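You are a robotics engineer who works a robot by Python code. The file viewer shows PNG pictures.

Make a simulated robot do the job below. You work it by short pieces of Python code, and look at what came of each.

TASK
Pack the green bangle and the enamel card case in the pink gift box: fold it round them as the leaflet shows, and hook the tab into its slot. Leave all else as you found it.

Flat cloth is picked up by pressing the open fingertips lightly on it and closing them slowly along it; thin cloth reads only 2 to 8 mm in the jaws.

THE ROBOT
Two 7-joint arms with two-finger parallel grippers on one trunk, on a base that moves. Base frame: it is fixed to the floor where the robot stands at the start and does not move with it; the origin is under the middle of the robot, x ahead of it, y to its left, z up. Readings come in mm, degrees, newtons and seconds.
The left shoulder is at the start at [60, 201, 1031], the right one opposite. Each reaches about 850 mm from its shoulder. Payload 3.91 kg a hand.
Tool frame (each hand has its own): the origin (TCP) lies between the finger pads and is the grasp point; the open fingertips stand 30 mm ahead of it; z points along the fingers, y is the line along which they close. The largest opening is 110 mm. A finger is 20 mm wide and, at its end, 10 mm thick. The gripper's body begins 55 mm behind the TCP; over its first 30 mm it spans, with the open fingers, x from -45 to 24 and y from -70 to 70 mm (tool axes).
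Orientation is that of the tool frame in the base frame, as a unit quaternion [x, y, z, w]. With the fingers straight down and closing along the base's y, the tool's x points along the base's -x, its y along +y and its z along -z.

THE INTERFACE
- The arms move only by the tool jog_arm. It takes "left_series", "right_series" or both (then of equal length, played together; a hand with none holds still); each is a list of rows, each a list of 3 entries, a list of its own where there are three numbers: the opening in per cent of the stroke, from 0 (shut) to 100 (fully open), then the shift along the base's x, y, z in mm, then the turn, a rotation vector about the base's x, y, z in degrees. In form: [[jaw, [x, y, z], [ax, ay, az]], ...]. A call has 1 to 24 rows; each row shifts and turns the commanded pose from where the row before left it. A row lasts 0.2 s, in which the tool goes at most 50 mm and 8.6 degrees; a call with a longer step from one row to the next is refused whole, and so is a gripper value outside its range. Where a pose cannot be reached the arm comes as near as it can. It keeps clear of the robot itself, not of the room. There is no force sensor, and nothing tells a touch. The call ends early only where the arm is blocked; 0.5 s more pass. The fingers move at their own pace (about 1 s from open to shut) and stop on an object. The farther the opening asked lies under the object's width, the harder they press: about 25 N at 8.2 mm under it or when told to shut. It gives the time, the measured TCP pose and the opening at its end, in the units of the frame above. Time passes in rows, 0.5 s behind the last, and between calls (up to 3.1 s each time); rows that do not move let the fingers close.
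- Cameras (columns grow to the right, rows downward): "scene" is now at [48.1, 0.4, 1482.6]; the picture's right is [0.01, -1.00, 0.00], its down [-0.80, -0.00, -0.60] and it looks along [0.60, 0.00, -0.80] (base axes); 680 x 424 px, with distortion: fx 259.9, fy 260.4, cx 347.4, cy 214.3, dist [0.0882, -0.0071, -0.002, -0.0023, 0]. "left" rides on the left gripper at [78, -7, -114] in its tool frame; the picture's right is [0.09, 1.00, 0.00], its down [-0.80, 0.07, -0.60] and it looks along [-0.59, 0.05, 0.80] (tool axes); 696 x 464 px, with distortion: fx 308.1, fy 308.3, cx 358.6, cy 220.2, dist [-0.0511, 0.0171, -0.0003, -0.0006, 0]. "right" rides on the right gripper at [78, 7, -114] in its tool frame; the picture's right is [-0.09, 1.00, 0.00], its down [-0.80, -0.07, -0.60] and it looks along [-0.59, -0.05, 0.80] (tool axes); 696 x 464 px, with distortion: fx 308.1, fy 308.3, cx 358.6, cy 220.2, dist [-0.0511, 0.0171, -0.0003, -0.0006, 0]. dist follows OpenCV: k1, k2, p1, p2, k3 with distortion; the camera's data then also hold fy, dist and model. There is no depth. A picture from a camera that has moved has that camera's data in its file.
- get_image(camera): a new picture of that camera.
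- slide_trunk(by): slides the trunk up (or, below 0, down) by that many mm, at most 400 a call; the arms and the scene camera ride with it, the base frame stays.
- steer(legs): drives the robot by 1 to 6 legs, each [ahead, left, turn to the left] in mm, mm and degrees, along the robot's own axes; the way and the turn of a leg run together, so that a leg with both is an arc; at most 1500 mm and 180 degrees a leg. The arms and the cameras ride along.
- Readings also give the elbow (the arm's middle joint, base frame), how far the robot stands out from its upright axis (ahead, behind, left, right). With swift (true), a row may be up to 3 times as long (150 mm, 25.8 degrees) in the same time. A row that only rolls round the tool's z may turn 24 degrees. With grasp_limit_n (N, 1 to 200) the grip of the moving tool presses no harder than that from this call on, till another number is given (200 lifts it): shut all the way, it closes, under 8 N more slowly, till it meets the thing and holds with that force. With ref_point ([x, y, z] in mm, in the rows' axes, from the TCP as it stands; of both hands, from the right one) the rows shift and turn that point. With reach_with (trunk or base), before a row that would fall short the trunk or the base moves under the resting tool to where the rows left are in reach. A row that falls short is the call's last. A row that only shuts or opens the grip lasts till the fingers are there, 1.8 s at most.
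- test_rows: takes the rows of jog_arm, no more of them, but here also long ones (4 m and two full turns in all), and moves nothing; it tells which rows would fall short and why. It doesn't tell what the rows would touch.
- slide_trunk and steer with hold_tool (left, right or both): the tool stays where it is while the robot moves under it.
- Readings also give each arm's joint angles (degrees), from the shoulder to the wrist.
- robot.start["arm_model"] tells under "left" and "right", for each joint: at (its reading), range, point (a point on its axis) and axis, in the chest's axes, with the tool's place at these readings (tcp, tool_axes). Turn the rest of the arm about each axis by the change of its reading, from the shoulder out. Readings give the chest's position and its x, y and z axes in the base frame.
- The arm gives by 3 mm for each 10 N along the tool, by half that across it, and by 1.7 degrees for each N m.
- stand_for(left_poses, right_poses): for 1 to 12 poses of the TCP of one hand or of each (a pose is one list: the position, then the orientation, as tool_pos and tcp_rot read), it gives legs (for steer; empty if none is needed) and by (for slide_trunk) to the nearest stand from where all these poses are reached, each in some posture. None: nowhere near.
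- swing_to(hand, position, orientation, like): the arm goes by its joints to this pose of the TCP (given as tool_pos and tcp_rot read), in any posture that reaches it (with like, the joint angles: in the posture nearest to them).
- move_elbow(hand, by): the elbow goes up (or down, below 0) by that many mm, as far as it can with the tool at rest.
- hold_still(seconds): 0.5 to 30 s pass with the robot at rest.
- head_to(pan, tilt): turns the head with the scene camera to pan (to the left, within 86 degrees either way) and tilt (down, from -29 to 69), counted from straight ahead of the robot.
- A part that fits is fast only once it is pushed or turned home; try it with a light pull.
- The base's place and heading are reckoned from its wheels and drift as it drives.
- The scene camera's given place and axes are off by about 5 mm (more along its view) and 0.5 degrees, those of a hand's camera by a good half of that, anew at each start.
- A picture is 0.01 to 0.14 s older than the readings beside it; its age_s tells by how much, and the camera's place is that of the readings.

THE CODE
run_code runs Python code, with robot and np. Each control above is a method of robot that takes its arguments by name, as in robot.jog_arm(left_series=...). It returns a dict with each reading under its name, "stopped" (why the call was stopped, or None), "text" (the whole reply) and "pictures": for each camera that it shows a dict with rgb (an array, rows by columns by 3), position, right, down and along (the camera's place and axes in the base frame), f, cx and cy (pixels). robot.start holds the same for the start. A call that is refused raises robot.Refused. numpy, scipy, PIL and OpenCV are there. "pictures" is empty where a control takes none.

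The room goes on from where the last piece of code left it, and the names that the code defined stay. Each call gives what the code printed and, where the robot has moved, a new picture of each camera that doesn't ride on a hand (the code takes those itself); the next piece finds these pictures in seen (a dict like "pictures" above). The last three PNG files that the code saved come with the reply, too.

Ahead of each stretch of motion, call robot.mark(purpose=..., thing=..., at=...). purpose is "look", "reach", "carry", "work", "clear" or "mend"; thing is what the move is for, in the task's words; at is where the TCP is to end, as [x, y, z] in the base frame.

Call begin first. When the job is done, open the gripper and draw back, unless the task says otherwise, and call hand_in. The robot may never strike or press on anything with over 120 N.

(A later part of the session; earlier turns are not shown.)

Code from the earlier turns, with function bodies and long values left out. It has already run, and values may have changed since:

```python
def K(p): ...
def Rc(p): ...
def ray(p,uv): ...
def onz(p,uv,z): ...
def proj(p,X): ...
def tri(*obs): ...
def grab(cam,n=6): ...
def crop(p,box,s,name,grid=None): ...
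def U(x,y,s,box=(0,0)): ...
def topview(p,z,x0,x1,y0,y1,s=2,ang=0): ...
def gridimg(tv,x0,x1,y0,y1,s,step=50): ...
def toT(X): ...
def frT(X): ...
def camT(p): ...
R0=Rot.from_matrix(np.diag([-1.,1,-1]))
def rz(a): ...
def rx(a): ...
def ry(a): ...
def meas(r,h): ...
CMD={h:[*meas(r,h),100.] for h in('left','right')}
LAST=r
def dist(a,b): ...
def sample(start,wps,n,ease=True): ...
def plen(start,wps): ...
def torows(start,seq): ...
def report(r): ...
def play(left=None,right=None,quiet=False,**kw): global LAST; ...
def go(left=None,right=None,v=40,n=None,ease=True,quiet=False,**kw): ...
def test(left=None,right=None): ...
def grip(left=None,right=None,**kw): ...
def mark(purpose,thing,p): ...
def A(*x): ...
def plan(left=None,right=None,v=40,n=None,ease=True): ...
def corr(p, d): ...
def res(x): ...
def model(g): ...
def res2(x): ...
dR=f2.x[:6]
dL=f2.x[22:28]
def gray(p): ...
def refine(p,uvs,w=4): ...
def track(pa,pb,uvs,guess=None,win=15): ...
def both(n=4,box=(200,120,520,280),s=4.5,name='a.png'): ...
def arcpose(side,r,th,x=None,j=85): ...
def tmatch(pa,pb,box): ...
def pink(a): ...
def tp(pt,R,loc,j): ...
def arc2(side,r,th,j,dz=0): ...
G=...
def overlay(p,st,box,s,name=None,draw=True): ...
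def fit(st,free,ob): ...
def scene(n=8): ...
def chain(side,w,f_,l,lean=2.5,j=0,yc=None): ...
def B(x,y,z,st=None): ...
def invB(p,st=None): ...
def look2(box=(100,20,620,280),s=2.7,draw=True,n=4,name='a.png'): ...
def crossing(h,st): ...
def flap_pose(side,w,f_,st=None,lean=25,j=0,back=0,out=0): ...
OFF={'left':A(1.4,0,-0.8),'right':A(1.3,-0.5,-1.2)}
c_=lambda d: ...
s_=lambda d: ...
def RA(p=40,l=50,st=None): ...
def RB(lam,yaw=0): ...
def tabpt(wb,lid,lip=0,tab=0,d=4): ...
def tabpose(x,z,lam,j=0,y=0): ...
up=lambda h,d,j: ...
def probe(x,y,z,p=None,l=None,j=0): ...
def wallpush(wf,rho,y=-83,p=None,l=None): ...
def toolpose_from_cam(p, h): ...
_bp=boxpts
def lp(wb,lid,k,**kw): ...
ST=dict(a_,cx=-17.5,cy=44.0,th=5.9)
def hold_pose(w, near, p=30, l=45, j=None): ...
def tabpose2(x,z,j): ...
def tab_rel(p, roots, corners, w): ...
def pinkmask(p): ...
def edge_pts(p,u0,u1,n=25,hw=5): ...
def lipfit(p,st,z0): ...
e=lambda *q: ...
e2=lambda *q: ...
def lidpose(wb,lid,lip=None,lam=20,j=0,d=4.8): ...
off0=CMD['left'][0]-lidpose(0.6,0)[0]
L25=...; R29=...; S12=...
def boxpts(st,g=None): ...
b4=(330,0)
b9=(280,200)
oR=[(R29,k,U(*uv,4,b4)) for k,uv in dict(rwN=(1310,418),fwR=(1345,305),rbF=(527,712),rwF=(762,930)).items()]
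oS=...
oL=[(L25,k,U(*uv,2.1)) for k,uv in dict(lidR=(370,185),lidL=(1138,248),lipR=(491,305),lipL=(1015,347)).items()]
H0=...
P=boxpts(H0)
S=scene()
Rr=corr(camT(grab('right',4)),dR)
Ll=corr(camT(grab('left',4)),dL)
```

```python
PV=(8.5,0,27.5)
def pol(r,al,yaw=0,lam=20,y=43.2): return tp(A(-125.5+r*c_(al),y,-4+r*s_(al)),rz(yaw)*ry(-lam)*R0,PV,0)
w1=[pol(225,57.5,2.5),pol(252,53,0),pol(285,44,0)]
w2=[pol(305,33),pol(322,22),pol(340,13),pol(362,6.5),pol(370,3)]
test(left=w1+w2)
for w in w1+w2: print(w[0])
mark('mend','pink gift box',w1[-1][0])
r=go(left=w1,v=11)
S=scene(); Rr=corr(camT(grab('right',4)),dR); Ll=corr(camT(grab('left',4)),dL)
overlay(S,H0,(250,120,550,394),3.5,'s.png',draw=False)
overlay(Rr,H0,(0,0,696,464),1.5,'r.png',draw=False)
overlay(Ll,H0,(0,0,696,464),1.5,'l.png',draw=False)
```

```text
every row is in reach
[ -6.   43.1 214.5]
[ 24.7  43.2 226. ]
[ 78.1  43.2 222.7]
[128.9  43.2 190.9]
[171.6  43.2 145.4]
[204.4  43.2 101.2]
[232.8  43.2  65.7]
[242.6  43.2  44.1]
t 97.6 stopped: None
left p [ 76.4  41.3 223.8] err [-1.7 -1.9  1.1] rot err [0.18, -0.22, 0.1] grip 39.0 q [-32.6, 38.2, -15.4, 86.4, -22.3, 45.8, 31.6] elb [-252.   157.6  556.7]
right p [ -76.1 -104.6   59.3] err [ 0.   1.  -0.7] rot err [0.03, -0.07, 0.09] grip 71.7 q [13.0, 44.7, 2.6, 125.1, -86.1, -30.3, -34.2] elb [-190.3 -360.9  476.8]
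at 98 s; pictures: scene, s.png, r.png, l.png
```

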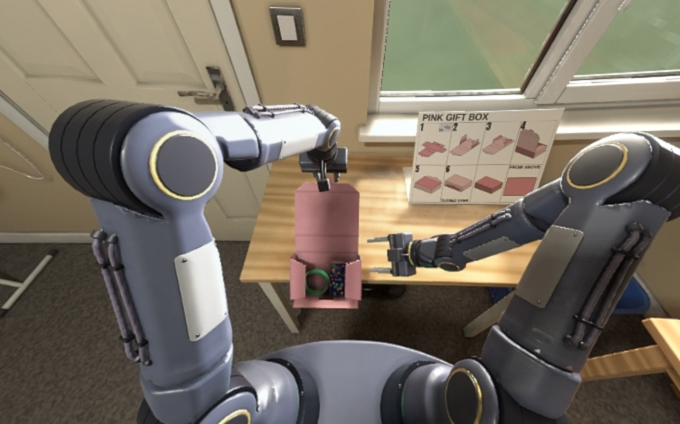

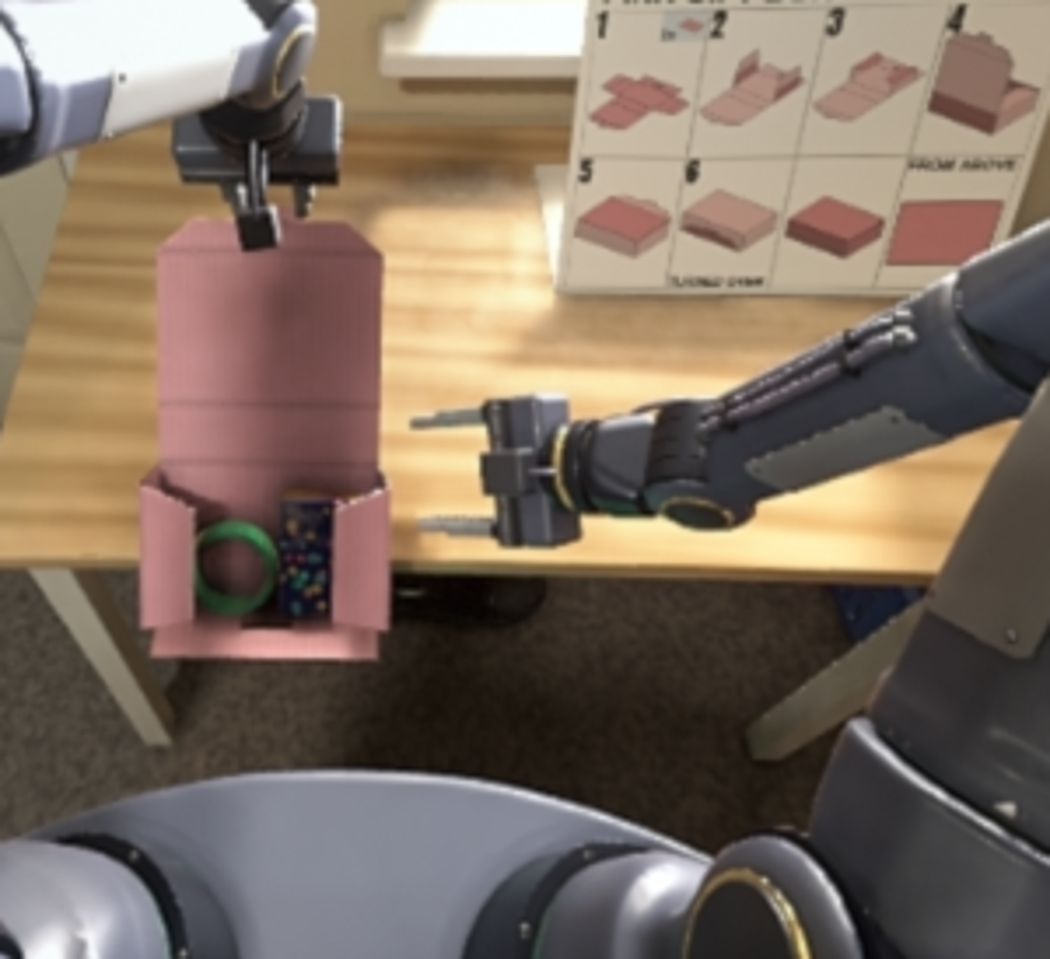

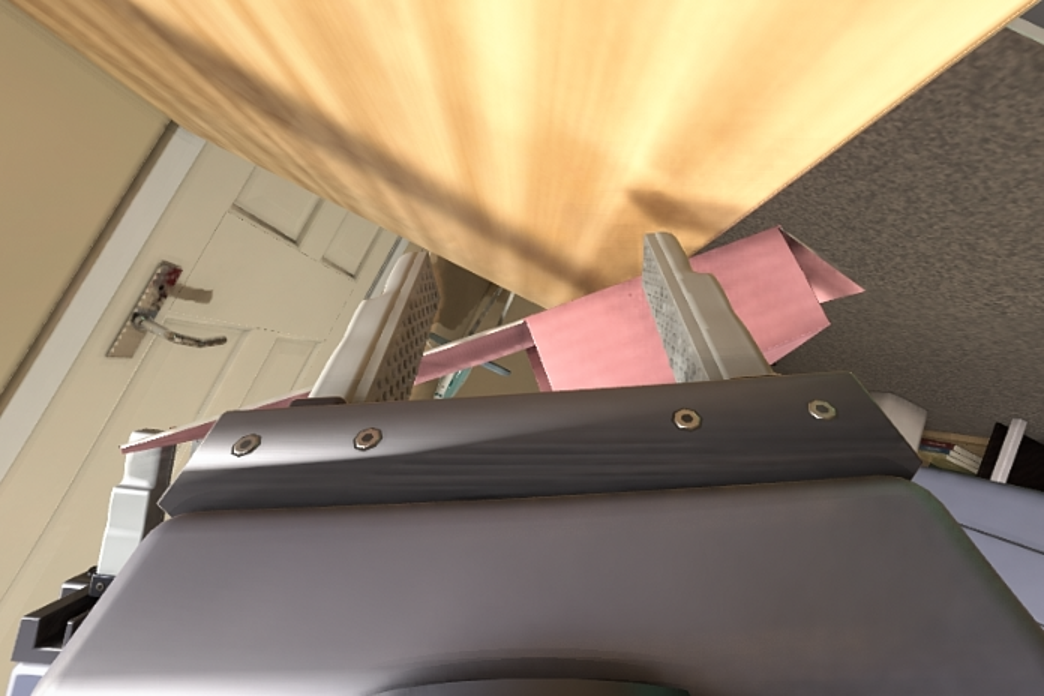

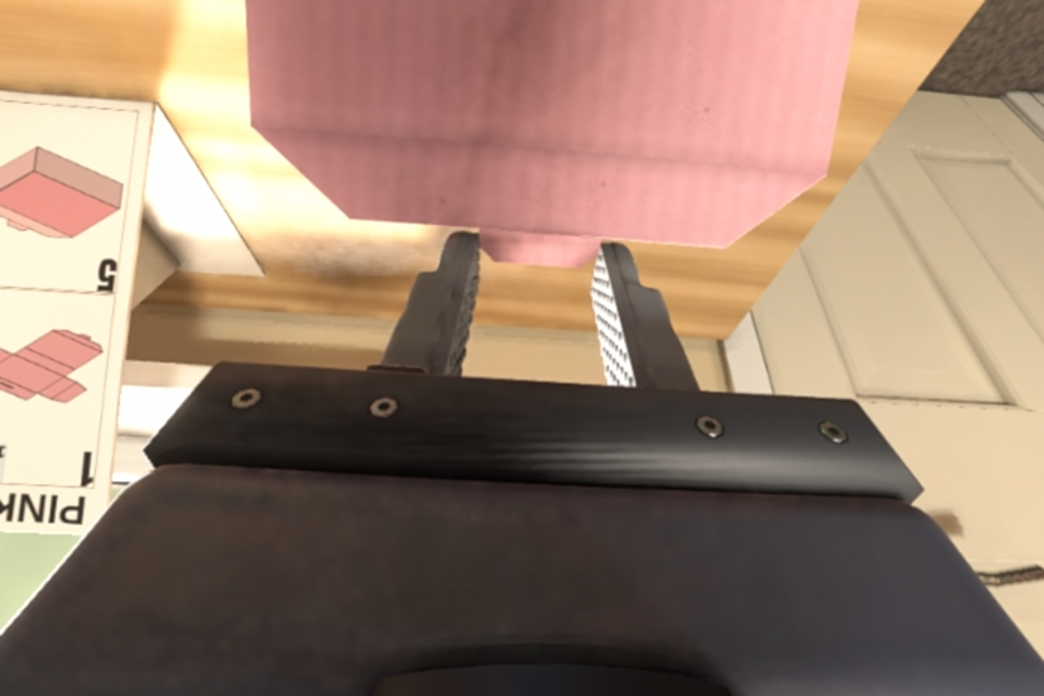

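```python
def piv(x,z,lam=20,y=43.2,yaw=0): return tp(A(x,y,z),rz(yaw)*ry(-lam)*R0,PV,0)
for lam in(20,30,40):
  for x in(260,280,300,320):
    print(lam,x,end=' '); test(left=[pol(305,33),pol(322,23,lam=(20+lam)/2),piv(x,55,lam)])
print(robot.start['arm_model']['left'])
```

```text
20 260 every row is in reach
20 280 every row is in reach
20 300 left hand would fall short: row 3 (row 3: joint 4 at its end (1 is at the shoulder); short by 19.0 mm and 0.0 degrees; no clear posture reaches the last pose from here; it does with the base 100.0 mm ahead and 0.0 to the left; it does with the tool turned by [-12.0, -27.0, 0.0] degrees about the base axes; with reach_with the robot looks for a place from which the rows are in reach)
20 320 left hand would fall short: row 3 (row 3: joint 4 at its end (1 is at the shoulder); short by 41.0 mm and 0.0 degrees; no clear posture reaches the last pose from here; it does with the base 100.0 mm ahead and 0.0 to the left; it does with the tool turned by [-12.0, -27.0, 0.0] degrees about the base axes; with reach_with the robot looks for a place from which the rows are in reach)
30 260 every row is in reach
30 280 every row is in reach
30 300 every row is in reach
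30 320 every row is in reach
40 260 every row is in reach
40 280 every row is in reach
40 300 every row is in reach
40 320 every row is in reach
{'at': [32.63, 13.77, -6.19, 105.15, -18.56, 49.9, -27.86], 'range': [[-129.0, 129.0], [-84.0, 118.0], [-147.0, 147.0], [2.0, 152.0], [-164.0, 164.0], [-115.0, 115.0], [-172.0, 172.0]], 'point': [[58.9, 146.2, -150.9], [58.7, 201.4, 0.3], [78.9, 247.4, 88.4], [126.1, 354.7, 293.9], [193.7, 390.4, 229.7], [337.4, 466.3, 93.2], [337.5, 466.3, 23.2]], 'axis': [[-0.0012, 0.3429, 0.9394], [-0.5388, 0.7911, -0.2895], [-0.1994, -0.4536, -0.8686], [-0.624, 0.7422, -0.2444], [-0.6772, -0.3575, 0.6431], [-0.4675, 0.884, -0.0007], [-0.0015, 0.0, 1.0]], 'slides': [False, False, False, False, False, False, False], 'tcp': [337.7, 466.3, -111.8], 'tool_axes': [[-1.0, -0.0001, -0.0015], [-0.0001, 1.0, 0.0], [0.0015, 0.0, -1.0]]}
at 98 s; pictures: scene
```

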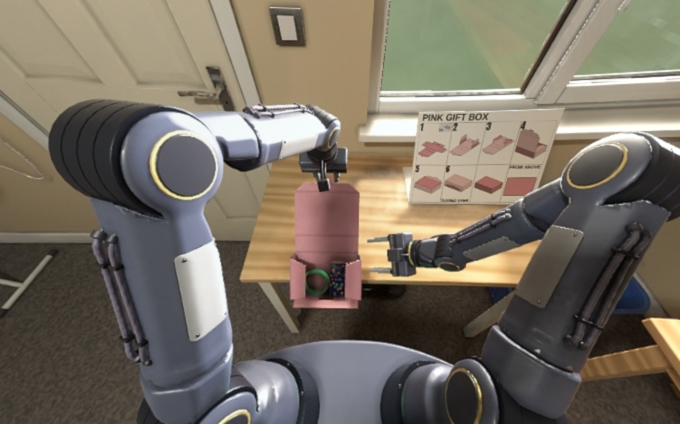

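```python
Lhang44=Ll
w2=[pol(305,33,lam=22),pol(324,22.5,lam=25),pol(355,14,lam=29),piv(305,52,34)]
test(left=w2)
mark('mend','pink gift box',w2[-1][0])
r=go(left=w2,v=18)
ST.update(cx=305-314+60.6,cy=42,th=0,wb=8,lid=7,lip=2,wf=56,tab=15)
S=scene(); Rr=corr(camT(grab('right',4)),dR); Ll=corr(camT(grab('left',4)),dL)
overlay(S,ST,(270,130,450,290),6,'s.png',draw=True)
overlay(Rr,ST,(0,0,696,464),1.6,'r.png',draw=True)
overlay(Ll,ST,(100,0,620,300),2.2,'l.png',draw=True)
```

```text
every row is in reach
t 101.3 stopped: None
left p [295.5  42.6  79.4] err [-1.2 -0.6 -0.2] rot err [-0.02, -0.13, 0.18] grip 39.0 q [-14.8, 79.2, -12.4, 35.2, -21.2, 37.6, 22.8] elb [-107.3  117.1  357.4]
right p [ -76.  -104.8   59.4] err [ 0.1  0.8 -0.6] rot err [0.03, -0.07, 0.09] grip 71.7 q [13.0, 44.6, 2.6, 125.2, -86.0, -30.3, -34.3] elb [-192.9 -363.8  477.5]
at 101 s; pictures: scene, s.png, r.png, l.png
```

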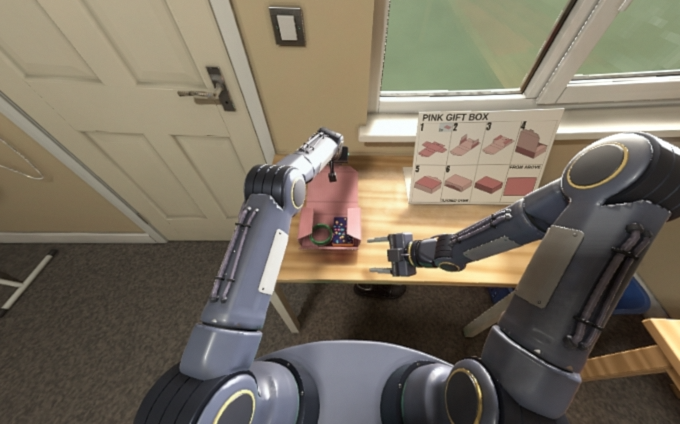

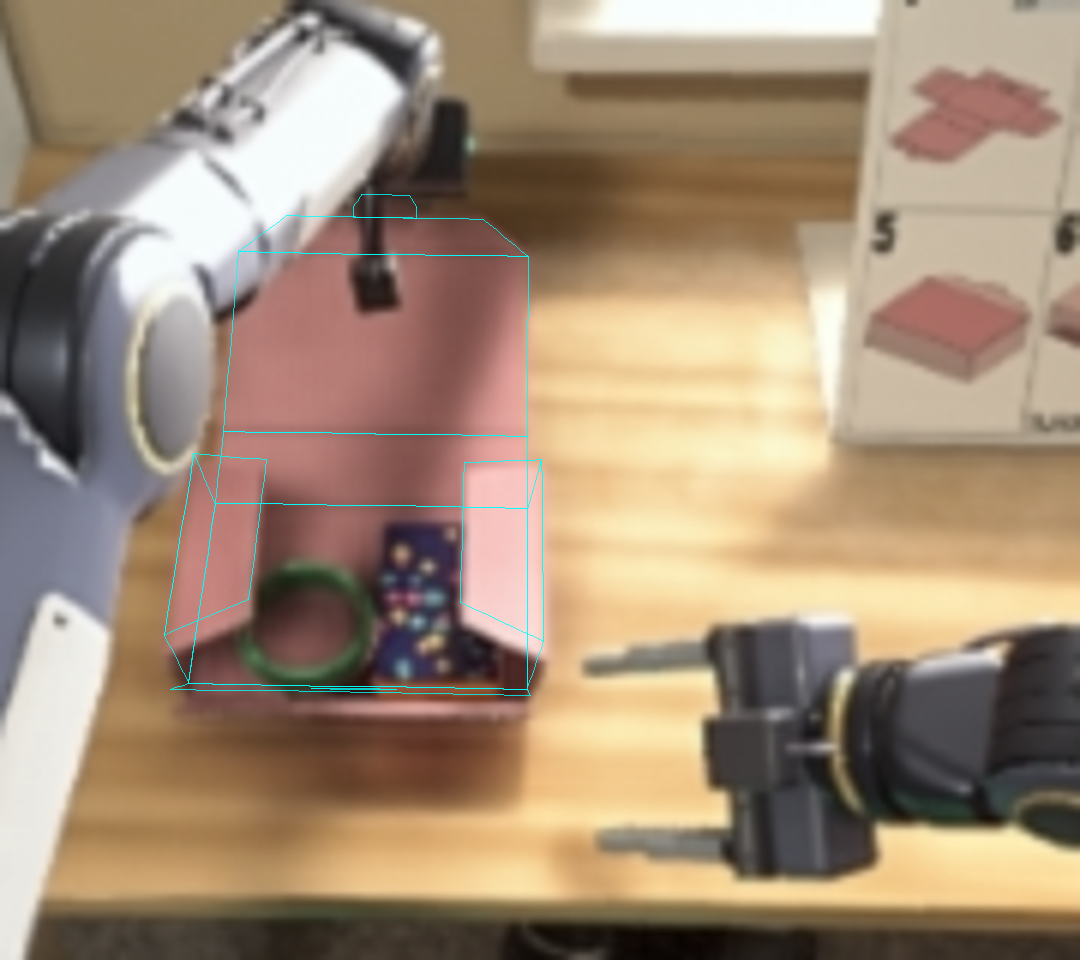

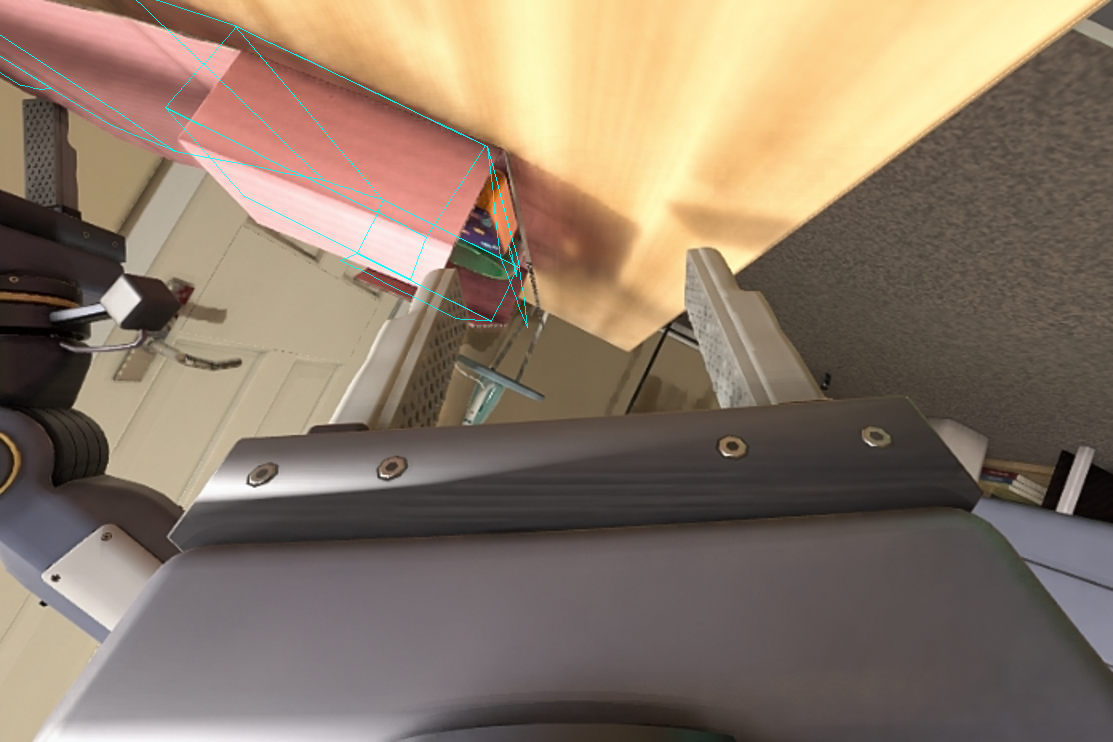

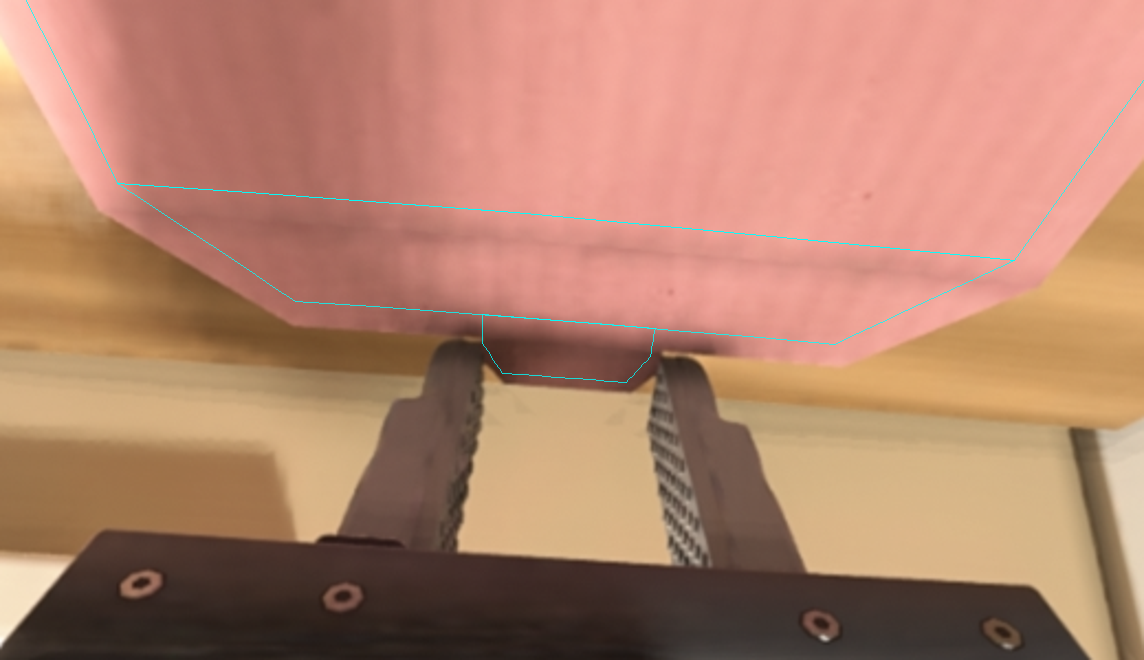

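```python
overlay(Rr,ST,(80,0,380,230),4.5,'r.png',draw=False)
overlay(S,ST,(285,160,375,260),11,'s.png',draw=False)
overlay(Ll,ST,(0,0,696,464),1.6,'l.png',draw=False)
```

```text
at 101 s; pictures: r.png, s.png, l.png
```

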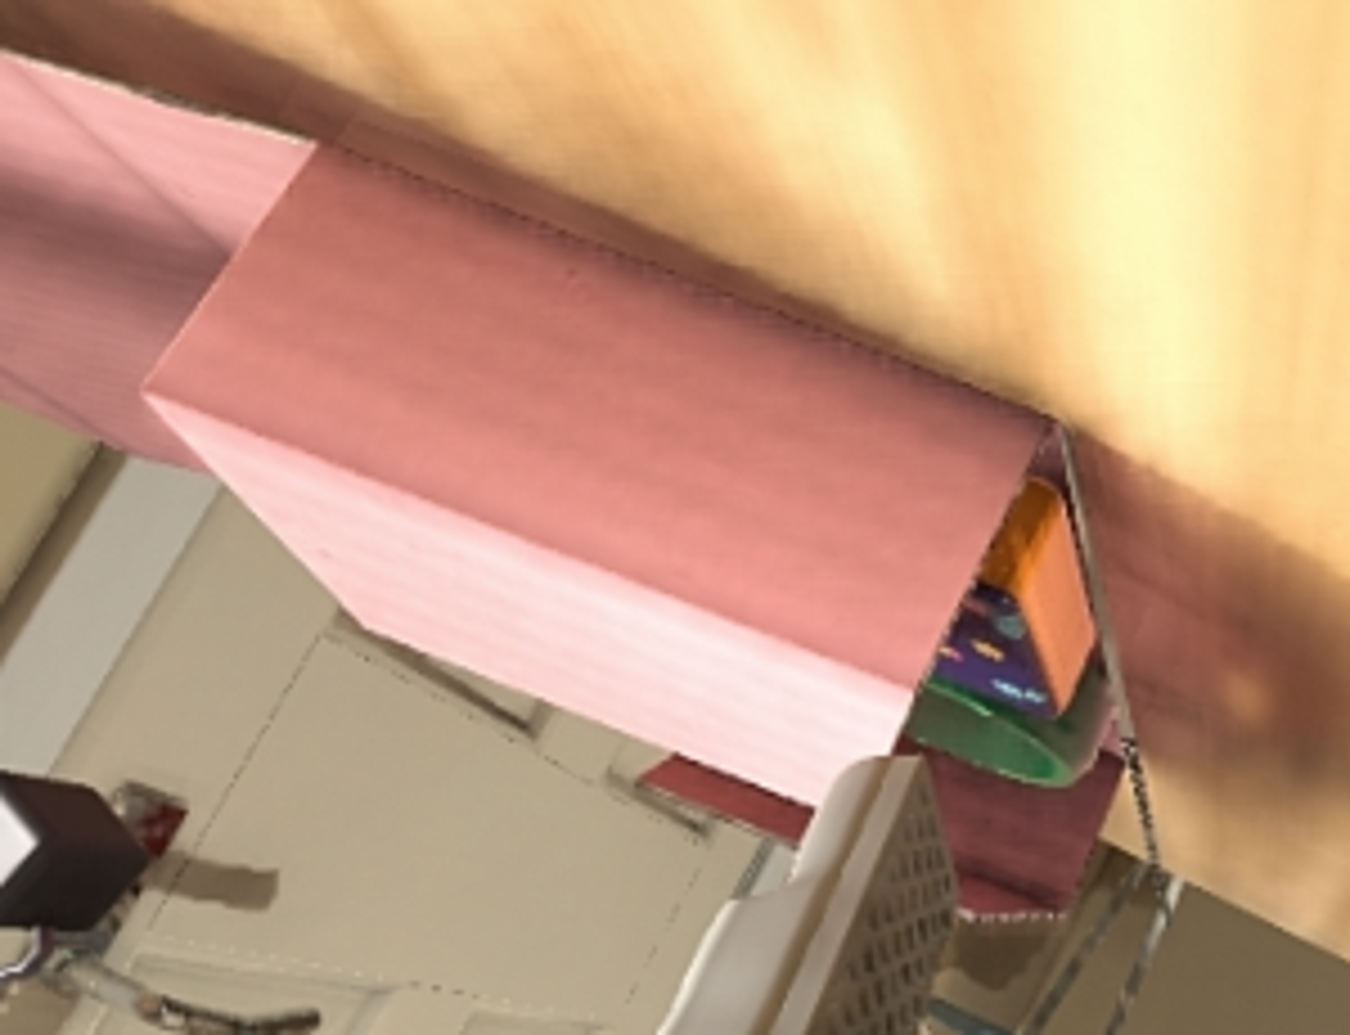

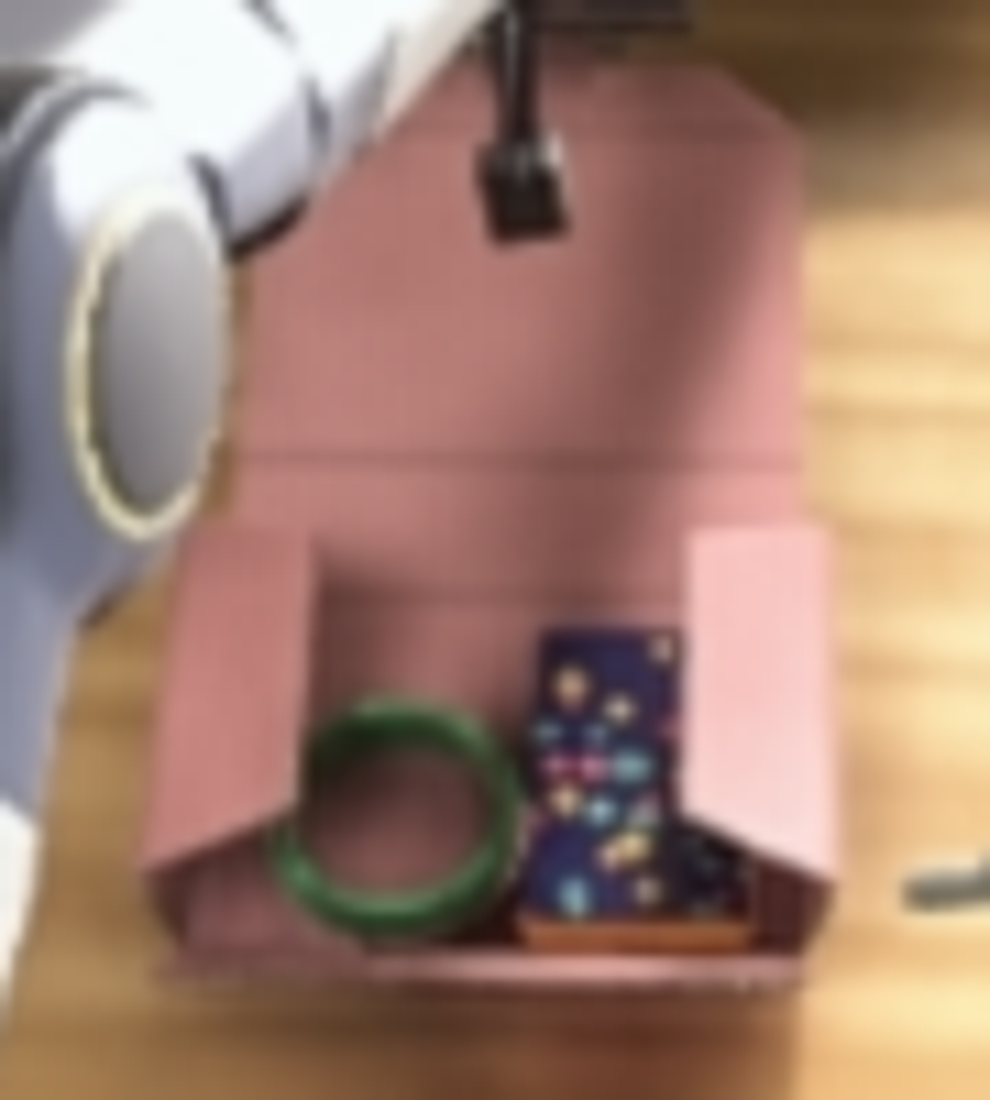

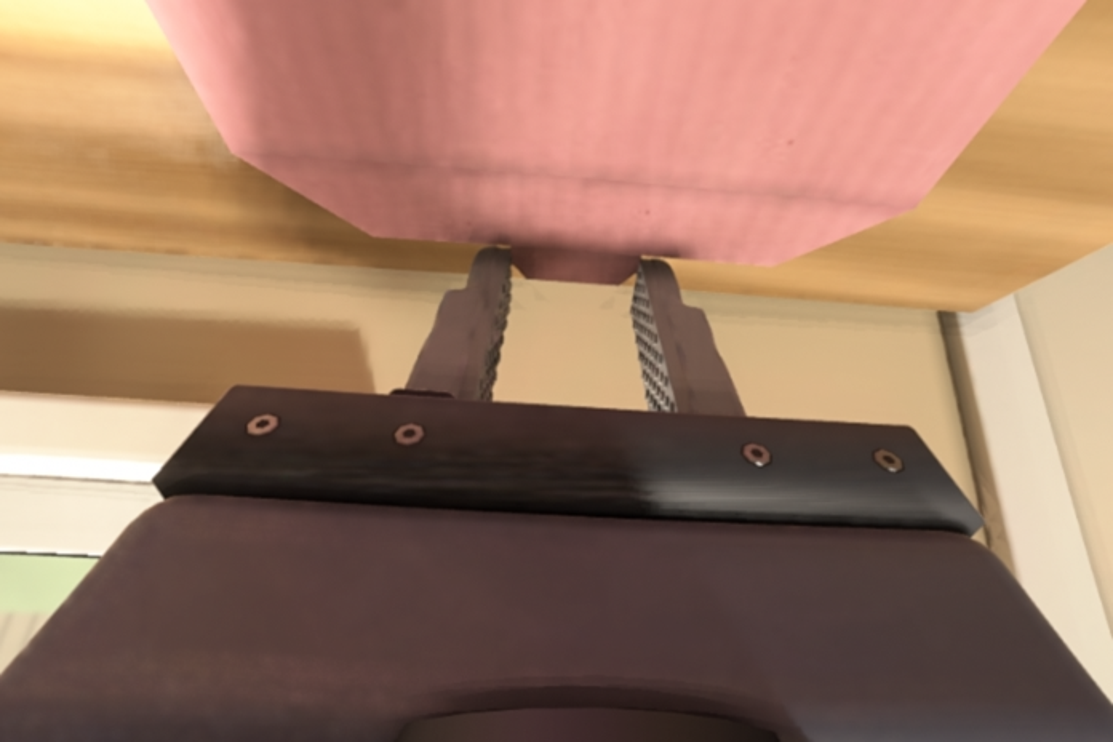

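```python
uR=lambda x,y:U(x,y,4.5,(80,0)); uS=lambda x,y:U(x,y,11,(285,160)); uL=lambda x,y:U(x,y,2.2,(100,0))
ob=[(Rr,'rbF',uR(320,143)),(Rr,'rwF',uR(145,392)),(Rr,'rfF',uR(366,626)),(Rr,'rwN',uR(915,690)),(Rr,'bNR',uR(1058,422)),(Rr,'lwN',uR(1066,914)),(Rr,'fwR',uR(1132,745)),
 (S,'rwF',uS(828,526)),(S,'rwN',uS(838,880)),(S,'lwN',uS(142,872)),(S,'lidR',uS(802,135)),(S,'rfF',uS(690,530)),(S,'rfN',uS(682,812)),(S,'lfN',uS(297,805)),(S,'fwR',uS(806,988)),(S,'fwL',uS(152,980)),
 (Ll,'lidR',uL(100,208)),(Ll,'lidL',uL(1040,286)),(Ll,'lipR',uL(295,324)),(Ll,'lipL',uL(843,367)),(Ll,'ttR',uL(503,383)),(Ll,'ttL',uL(632,392))]
H1=fit(dict(ST,pit=-5,z=5),['cx','cy','th','z','pit','wb','lid','lip','tab','wf','wr','fr','wl','fl'],ob)
P=boxpts(H1)
for k in('bNL','bNR','bFL','bFR','bwR','lidR','lipR','tbR','tbL','ttR'): print(k,P[k])
print(CMD['left'][0]+CMD['left'][1].apply(PV))
overlay(Rr,H1,(80,0,380,230),4,'r.png',draw=True)
overlay(Ll,H1,(100,0,620,300),2.2,'l.png',draw=True)
for x,y in((540,628),(525,920),(752,920)): print(onz(S,uS(x,y),20))
```

```text
{'cx': 47.3, 'cy': 45.1, 'th': -0.4, 'z': 5.9, 'pit': -5.4, 'wb': 7.5, 'lid': -0.0, 'lip': 0.8, 'tab': 0.5, 'wf': 54.0, 'wr': 81.1, 'fr': 80.6, 'wl': 86.8, 'fl': 82.9} res [-1.0, 1.9, -0.8, 0.3, -0.5, -0.3, -0.8, -0.4, -1.8, 1.0, -3.1, -0.9, -0.8, -4.3, -0.5, -0.6, -1.6, -0.2, -0.9, -0.9, -0.1, -0.4, -1.1, -0.1, -1.3, -0.5, -0.3, 0.2, -1.2, -0.3, -1.7, -0.8, -1.2, -2.3, 0.8, 1.0, -3.0, -1.7, 2.7, -0.2, 1.2, -0.2, 0.1, 0.3]
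bNL [-12.1 136.2  -5.6]
bNR [-13.4 -45.   -5.6]
bFL [108.5 135.3   5.9]
bFR [107.2 -45.9   5.9]
bwR [155.  -46.3  16.9]
lidR [274.8 -47.1  44.5]
lipR [300.3 -18.7  50.6]
tbR [300.6  23.6  50.6]
tbL [300.9  63.   50.6]
ttR [314.7  28.2  54.2]
[305.   43.2  52. ]
[83.  31.9 20. ]
[-19.7  30.7  20. ]
[-18.5 -33.5  20. ]
at 101 s; pictures: r.png, l.png
```

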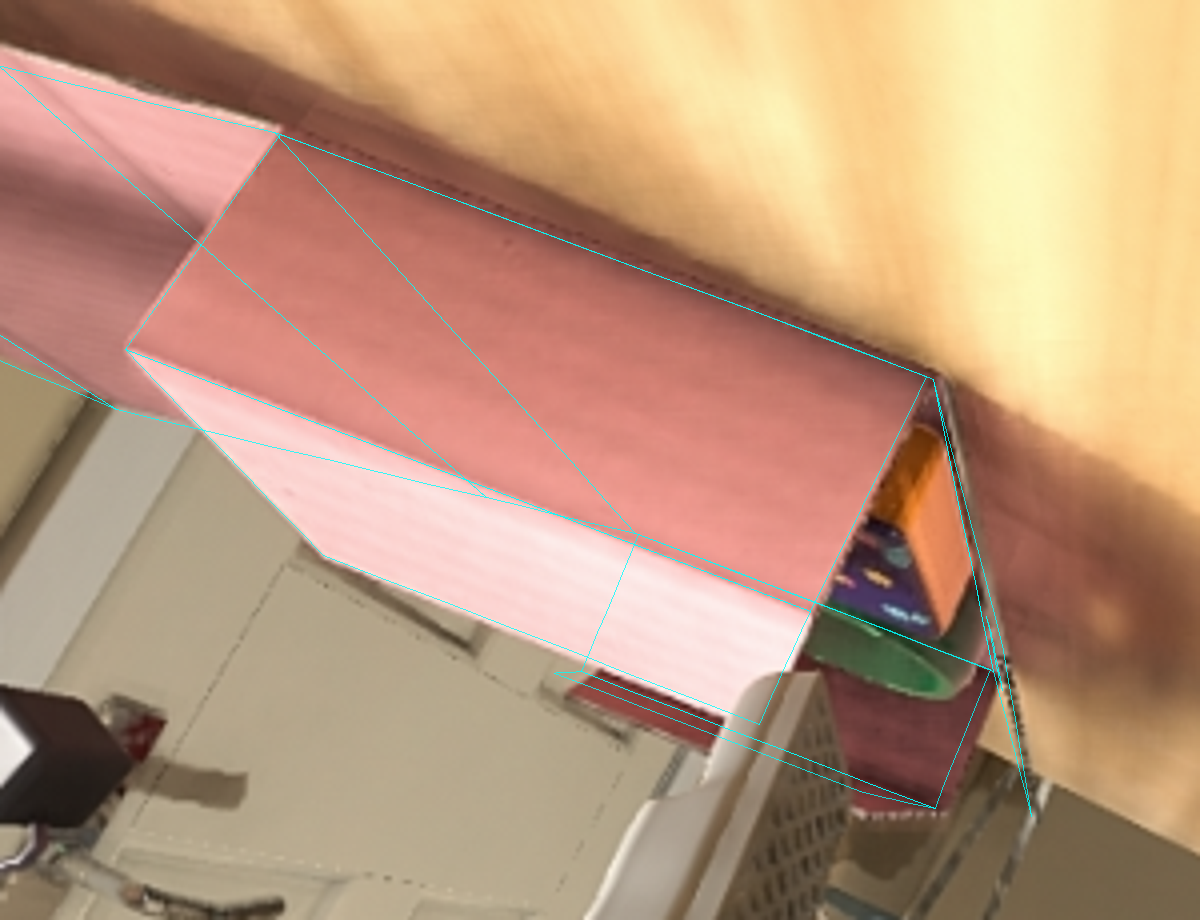

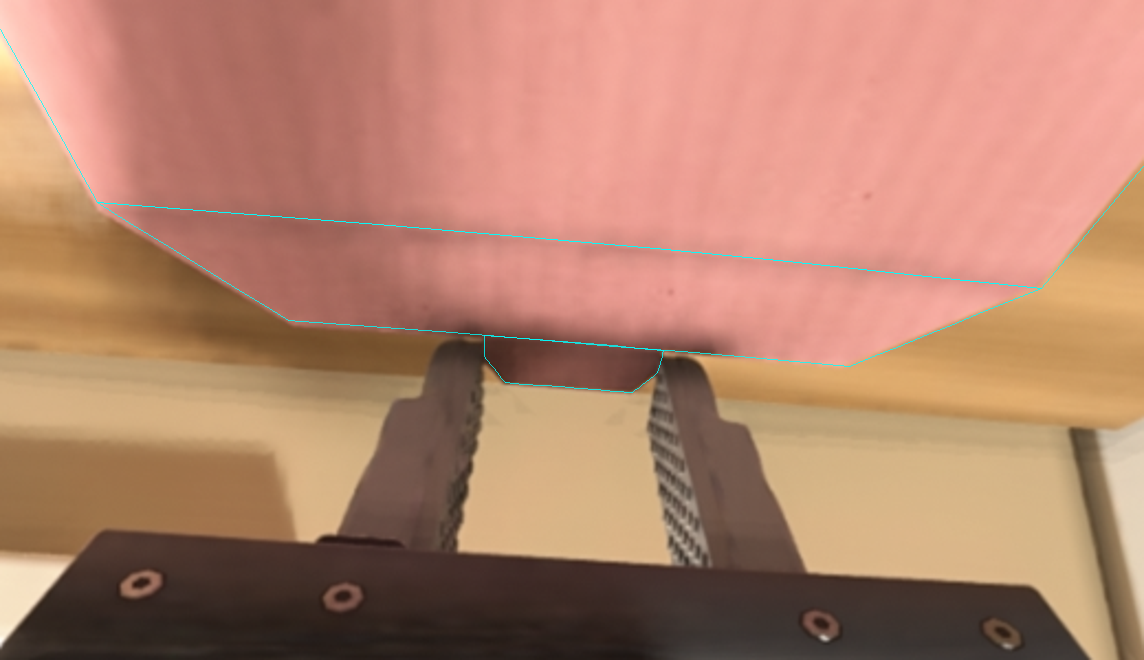

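```python
ST.update(H1); ST.update(cx=47.8,cy=45.0,th=-0.4,z=-3.3,pit=0,wb=9.5,lid=7.5,lip=1,tab=0,wl=84,fl=81,wf=55)
for uv,z in(((1005,590),17.5),((1055,715),17.5),((1050,480),-2),((1095,645),-2)): print(invB(onz(Rr,uR(*uv),z)))
def anchor(x,y,z,p=10,l=52,j=0): return tp(B(x,y,z)+OFF['right'],RA(p,l),(-9,8,29),j)
def arc(th,r,lam): return piv(108.4+r*c_(th),-3.3+r*s_(th),lam,y=43.2+(1-c_(th))*1.3)
aw=[tp(B(-85,-100,75),RA(22,48),(-9,8,29),30),anchor(-22,-60,80),anchor(-15,-49,50),anchor(-15,-48,18)]
test(right=aw)
lw=[arc(15.9,201.8,34),arc(30,200.8,42),arc(45,198.7,52),arc(60,196,63),arc(80,195,78),arc(100,194.5,94),arc(110,194.5,102),arc(118,194.5,108)]
t=test(left=lw)
print(invB(CMD['right'][0]), [invB(w[0]) for w in aw])
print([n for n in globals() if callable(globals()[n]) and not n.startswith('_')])
```

```text
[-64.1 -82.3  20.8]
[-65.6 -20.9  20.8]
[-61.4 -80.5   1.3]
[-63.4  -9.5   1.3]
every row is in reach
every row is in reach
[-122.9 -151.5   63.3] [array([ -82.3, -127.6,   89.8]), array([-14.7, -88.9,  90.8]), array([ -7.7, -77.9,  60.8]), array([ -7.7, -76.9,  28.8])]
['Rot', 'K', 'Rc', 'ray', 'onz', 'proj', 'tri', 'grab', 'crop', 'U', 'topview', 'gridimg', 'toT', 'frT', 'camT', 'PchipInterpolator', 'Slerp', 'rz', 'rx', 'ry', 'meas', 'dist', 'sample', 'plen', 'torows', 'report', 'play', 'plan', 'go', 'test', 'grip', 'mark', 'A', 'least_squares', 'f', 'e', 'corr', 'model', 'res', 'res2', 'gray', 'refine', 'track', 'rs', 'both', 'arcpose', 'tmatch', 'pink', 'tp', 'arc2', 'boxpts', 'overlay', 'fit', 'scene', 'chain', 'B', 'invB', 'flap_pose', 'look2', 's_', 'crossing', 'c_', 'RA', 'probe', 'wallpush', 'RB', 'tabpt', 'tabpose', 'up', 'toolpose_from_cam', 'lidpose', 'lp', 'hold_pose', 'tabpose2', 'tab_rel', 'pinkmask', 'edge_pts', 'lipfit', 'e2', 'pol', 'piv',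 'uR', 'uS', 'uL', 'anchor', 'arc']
at 101 s; pictures: scene
```

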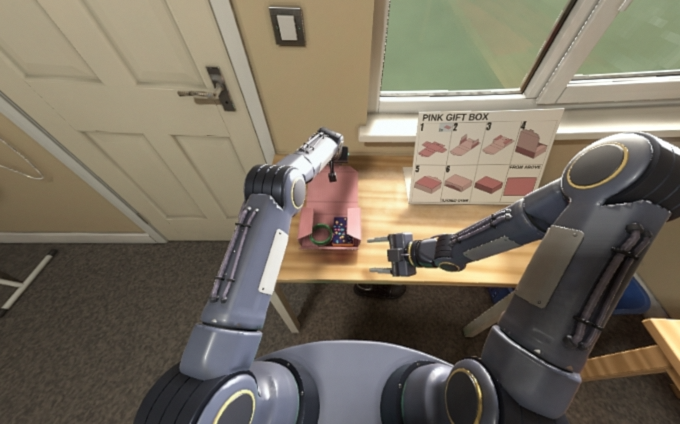

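```python
aw=[tp(B(-80,-100,78),RA(22,48),(-9,8,29),20),anchor(-24,-62,82),anchor(-15,-50,58),anchor(-15,-48,30)]
mark('reach','pink gift box',anchor(-15,-48,18.5)[0])
pr=plan(right=aw,v=22)['right']
pr+=[anchor(-15,-48,z) for z in(25.5,22,19.8,18.5)]
pl=[list(CMD['left']) for _ in pr[:-4]]+[piv(x,52,34) for x in(304.5,303.5,302.8,302.5)]
r=play(left=pl,right=pr)
S=scene(); Rr=corr(camT(grab('right',4)),dR)
overlay(S,ST,(270,130,450,290),6,'s.png',draw=True)
overlay(Rr,ST,(0,0,696,464),1.8,'r.png',draw=True)
```

```text
t 104.5 stopped: None
left p [294.7  43.4  80.7] err [0.5 0.2 1.1] rot err [0.02, -0.86, 0.14] grip 39.0 q [-14.9, 79.2, -12.8, 35.7, -21.4, 36.7, 23.3] elb [-105.1  116.5  355.5]
right p [ 38.2 -28.4  45.6] err [-1.4  3.5 19.6] rot err [2.42, -0.2, 0.39] grip 0.0 q [-1.7, 60.7, -3.5, 91.4, -113.6, -41.8, 27.6] elb [-130.2 -274.5  427.9]
at 105 s; pictures: scene, s.png, r.png
```

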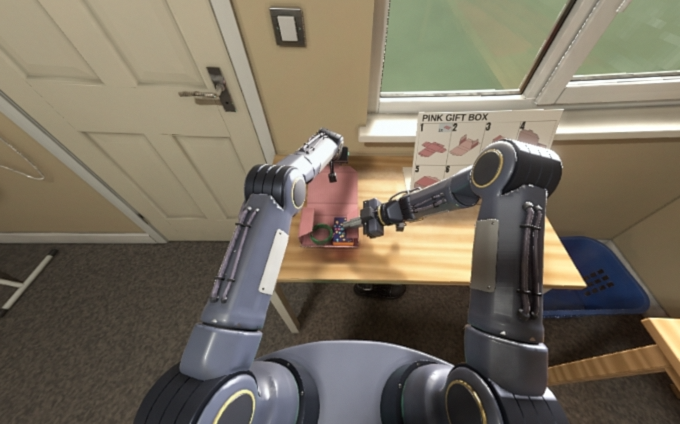

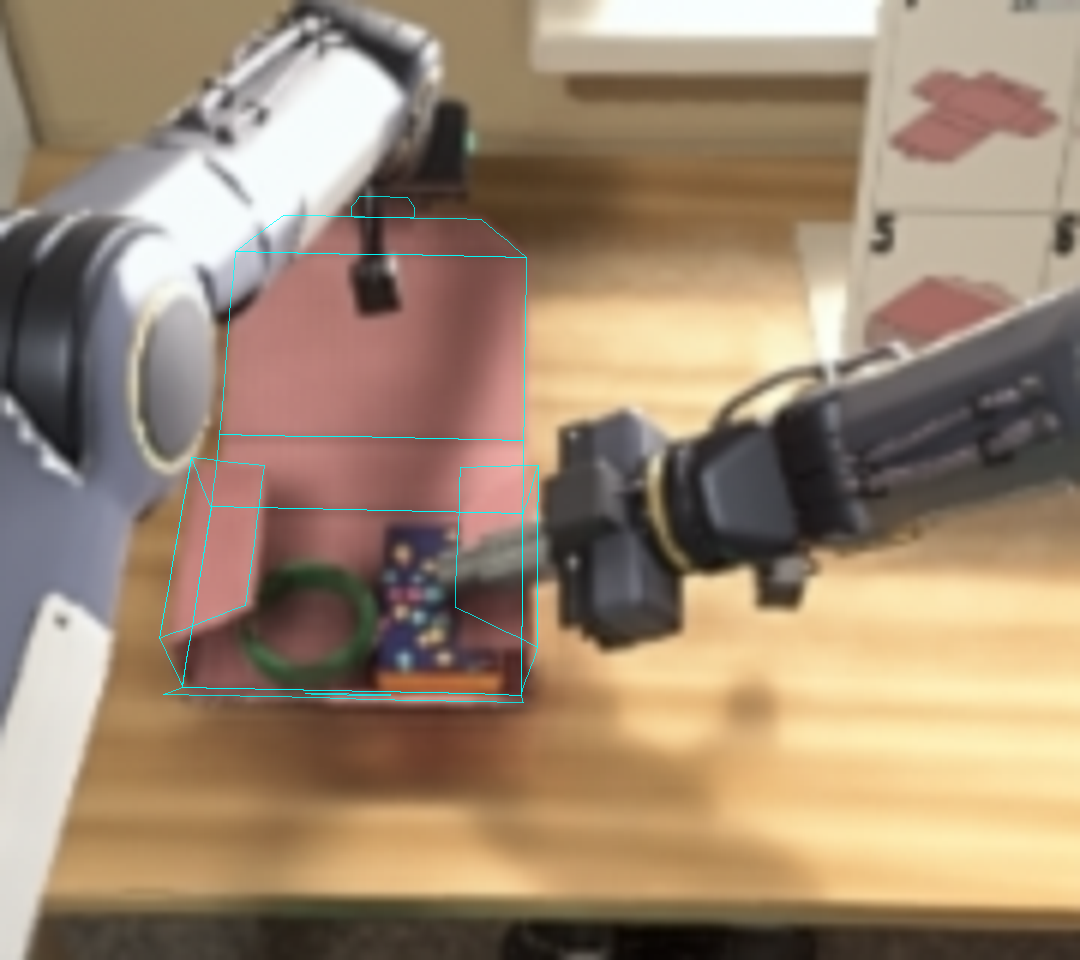

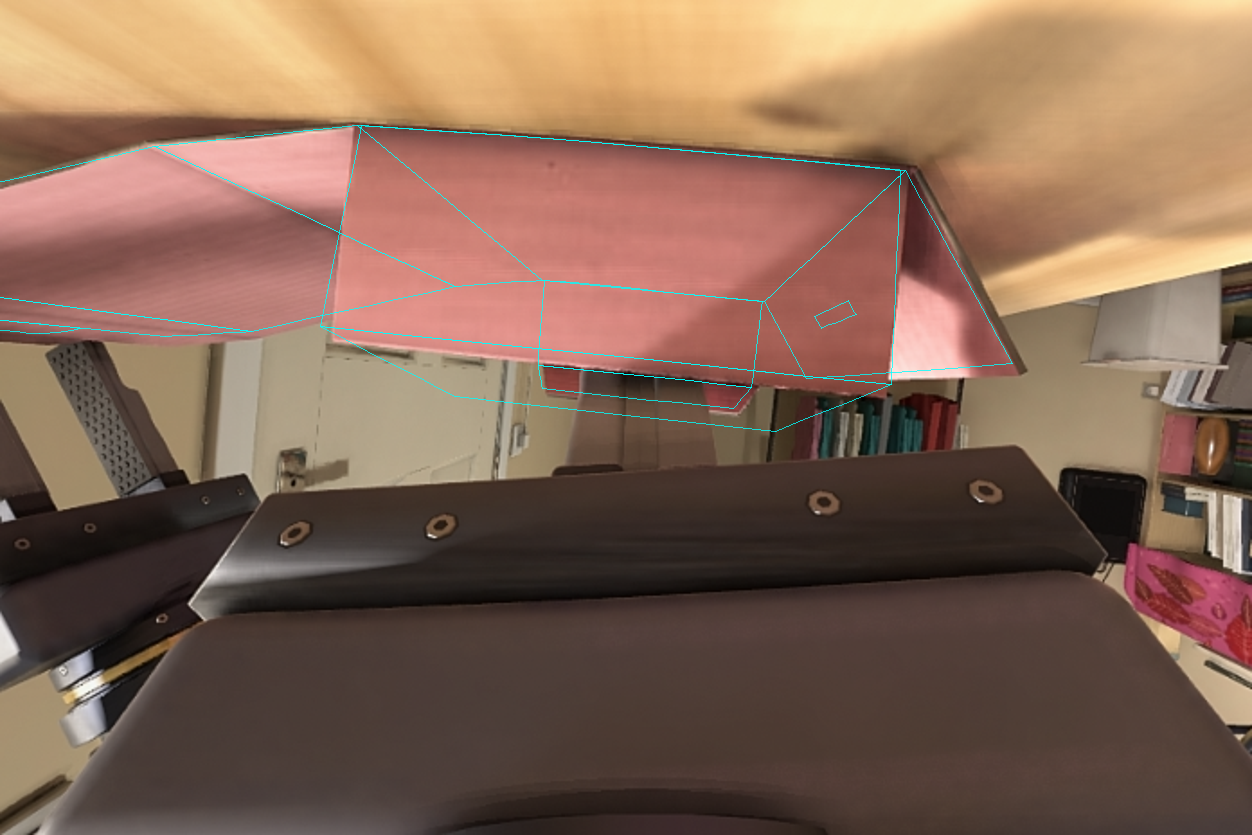

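```python
p0,Rq,j=CMD['right']
mark('mend','pink gift box',p0+A(0,0,17))
r=play(right=[[p0+A(0,0,d),Rq,0] for d in(8,14,17)])
p,Rm=meas(r,'right'); print(invB(p+Rm.apply([10,8,30])),invB(p+Rm.apply([10,-8,30])),invB(p+Rm.apply([-10,0,30])), Rq.as_matrix())
S=scene(); Rr=corr(camT(grab('right',4)),dR)
overlay(S,ST,(285,170,385,260),10,'s.png',draw=False)
overlay(Rr,ST,(0,20,696,300),2,'r.png',draw=True)
```

```text
t 105.3 stopped: None
left p [294.6  43.3  80.2] err [0.4 0.1 0.6] rot err [0.01, -0.46, 0.31] grip 39.0 q [-15.1, 78.8, -12.8, 36.1, -21.4, 37.0, 23.4] elb [-106.5  114.6  357.8]
right p [ 38.  -28.5  45.8] err [-1.5  3.4  2.8] rot err [1.0, 0.24, 0.28] grip 0.0 q [-3.1, 59.7, -4.4, 92.2, -114.1, -40.8, 29.0] elb [-130.8 -272.9  432.6]
[-12.8 -55.6  22.1] [  3.  -55.5  24.8] [ -7.6 -43.5  39.2] [[ 0.1 -1.   0.1]
 [-0.6  0.   0.8]
 [-0.8 -0.2 -0.6]]
at 105 s; pictures: scene, s.png, r.png
```

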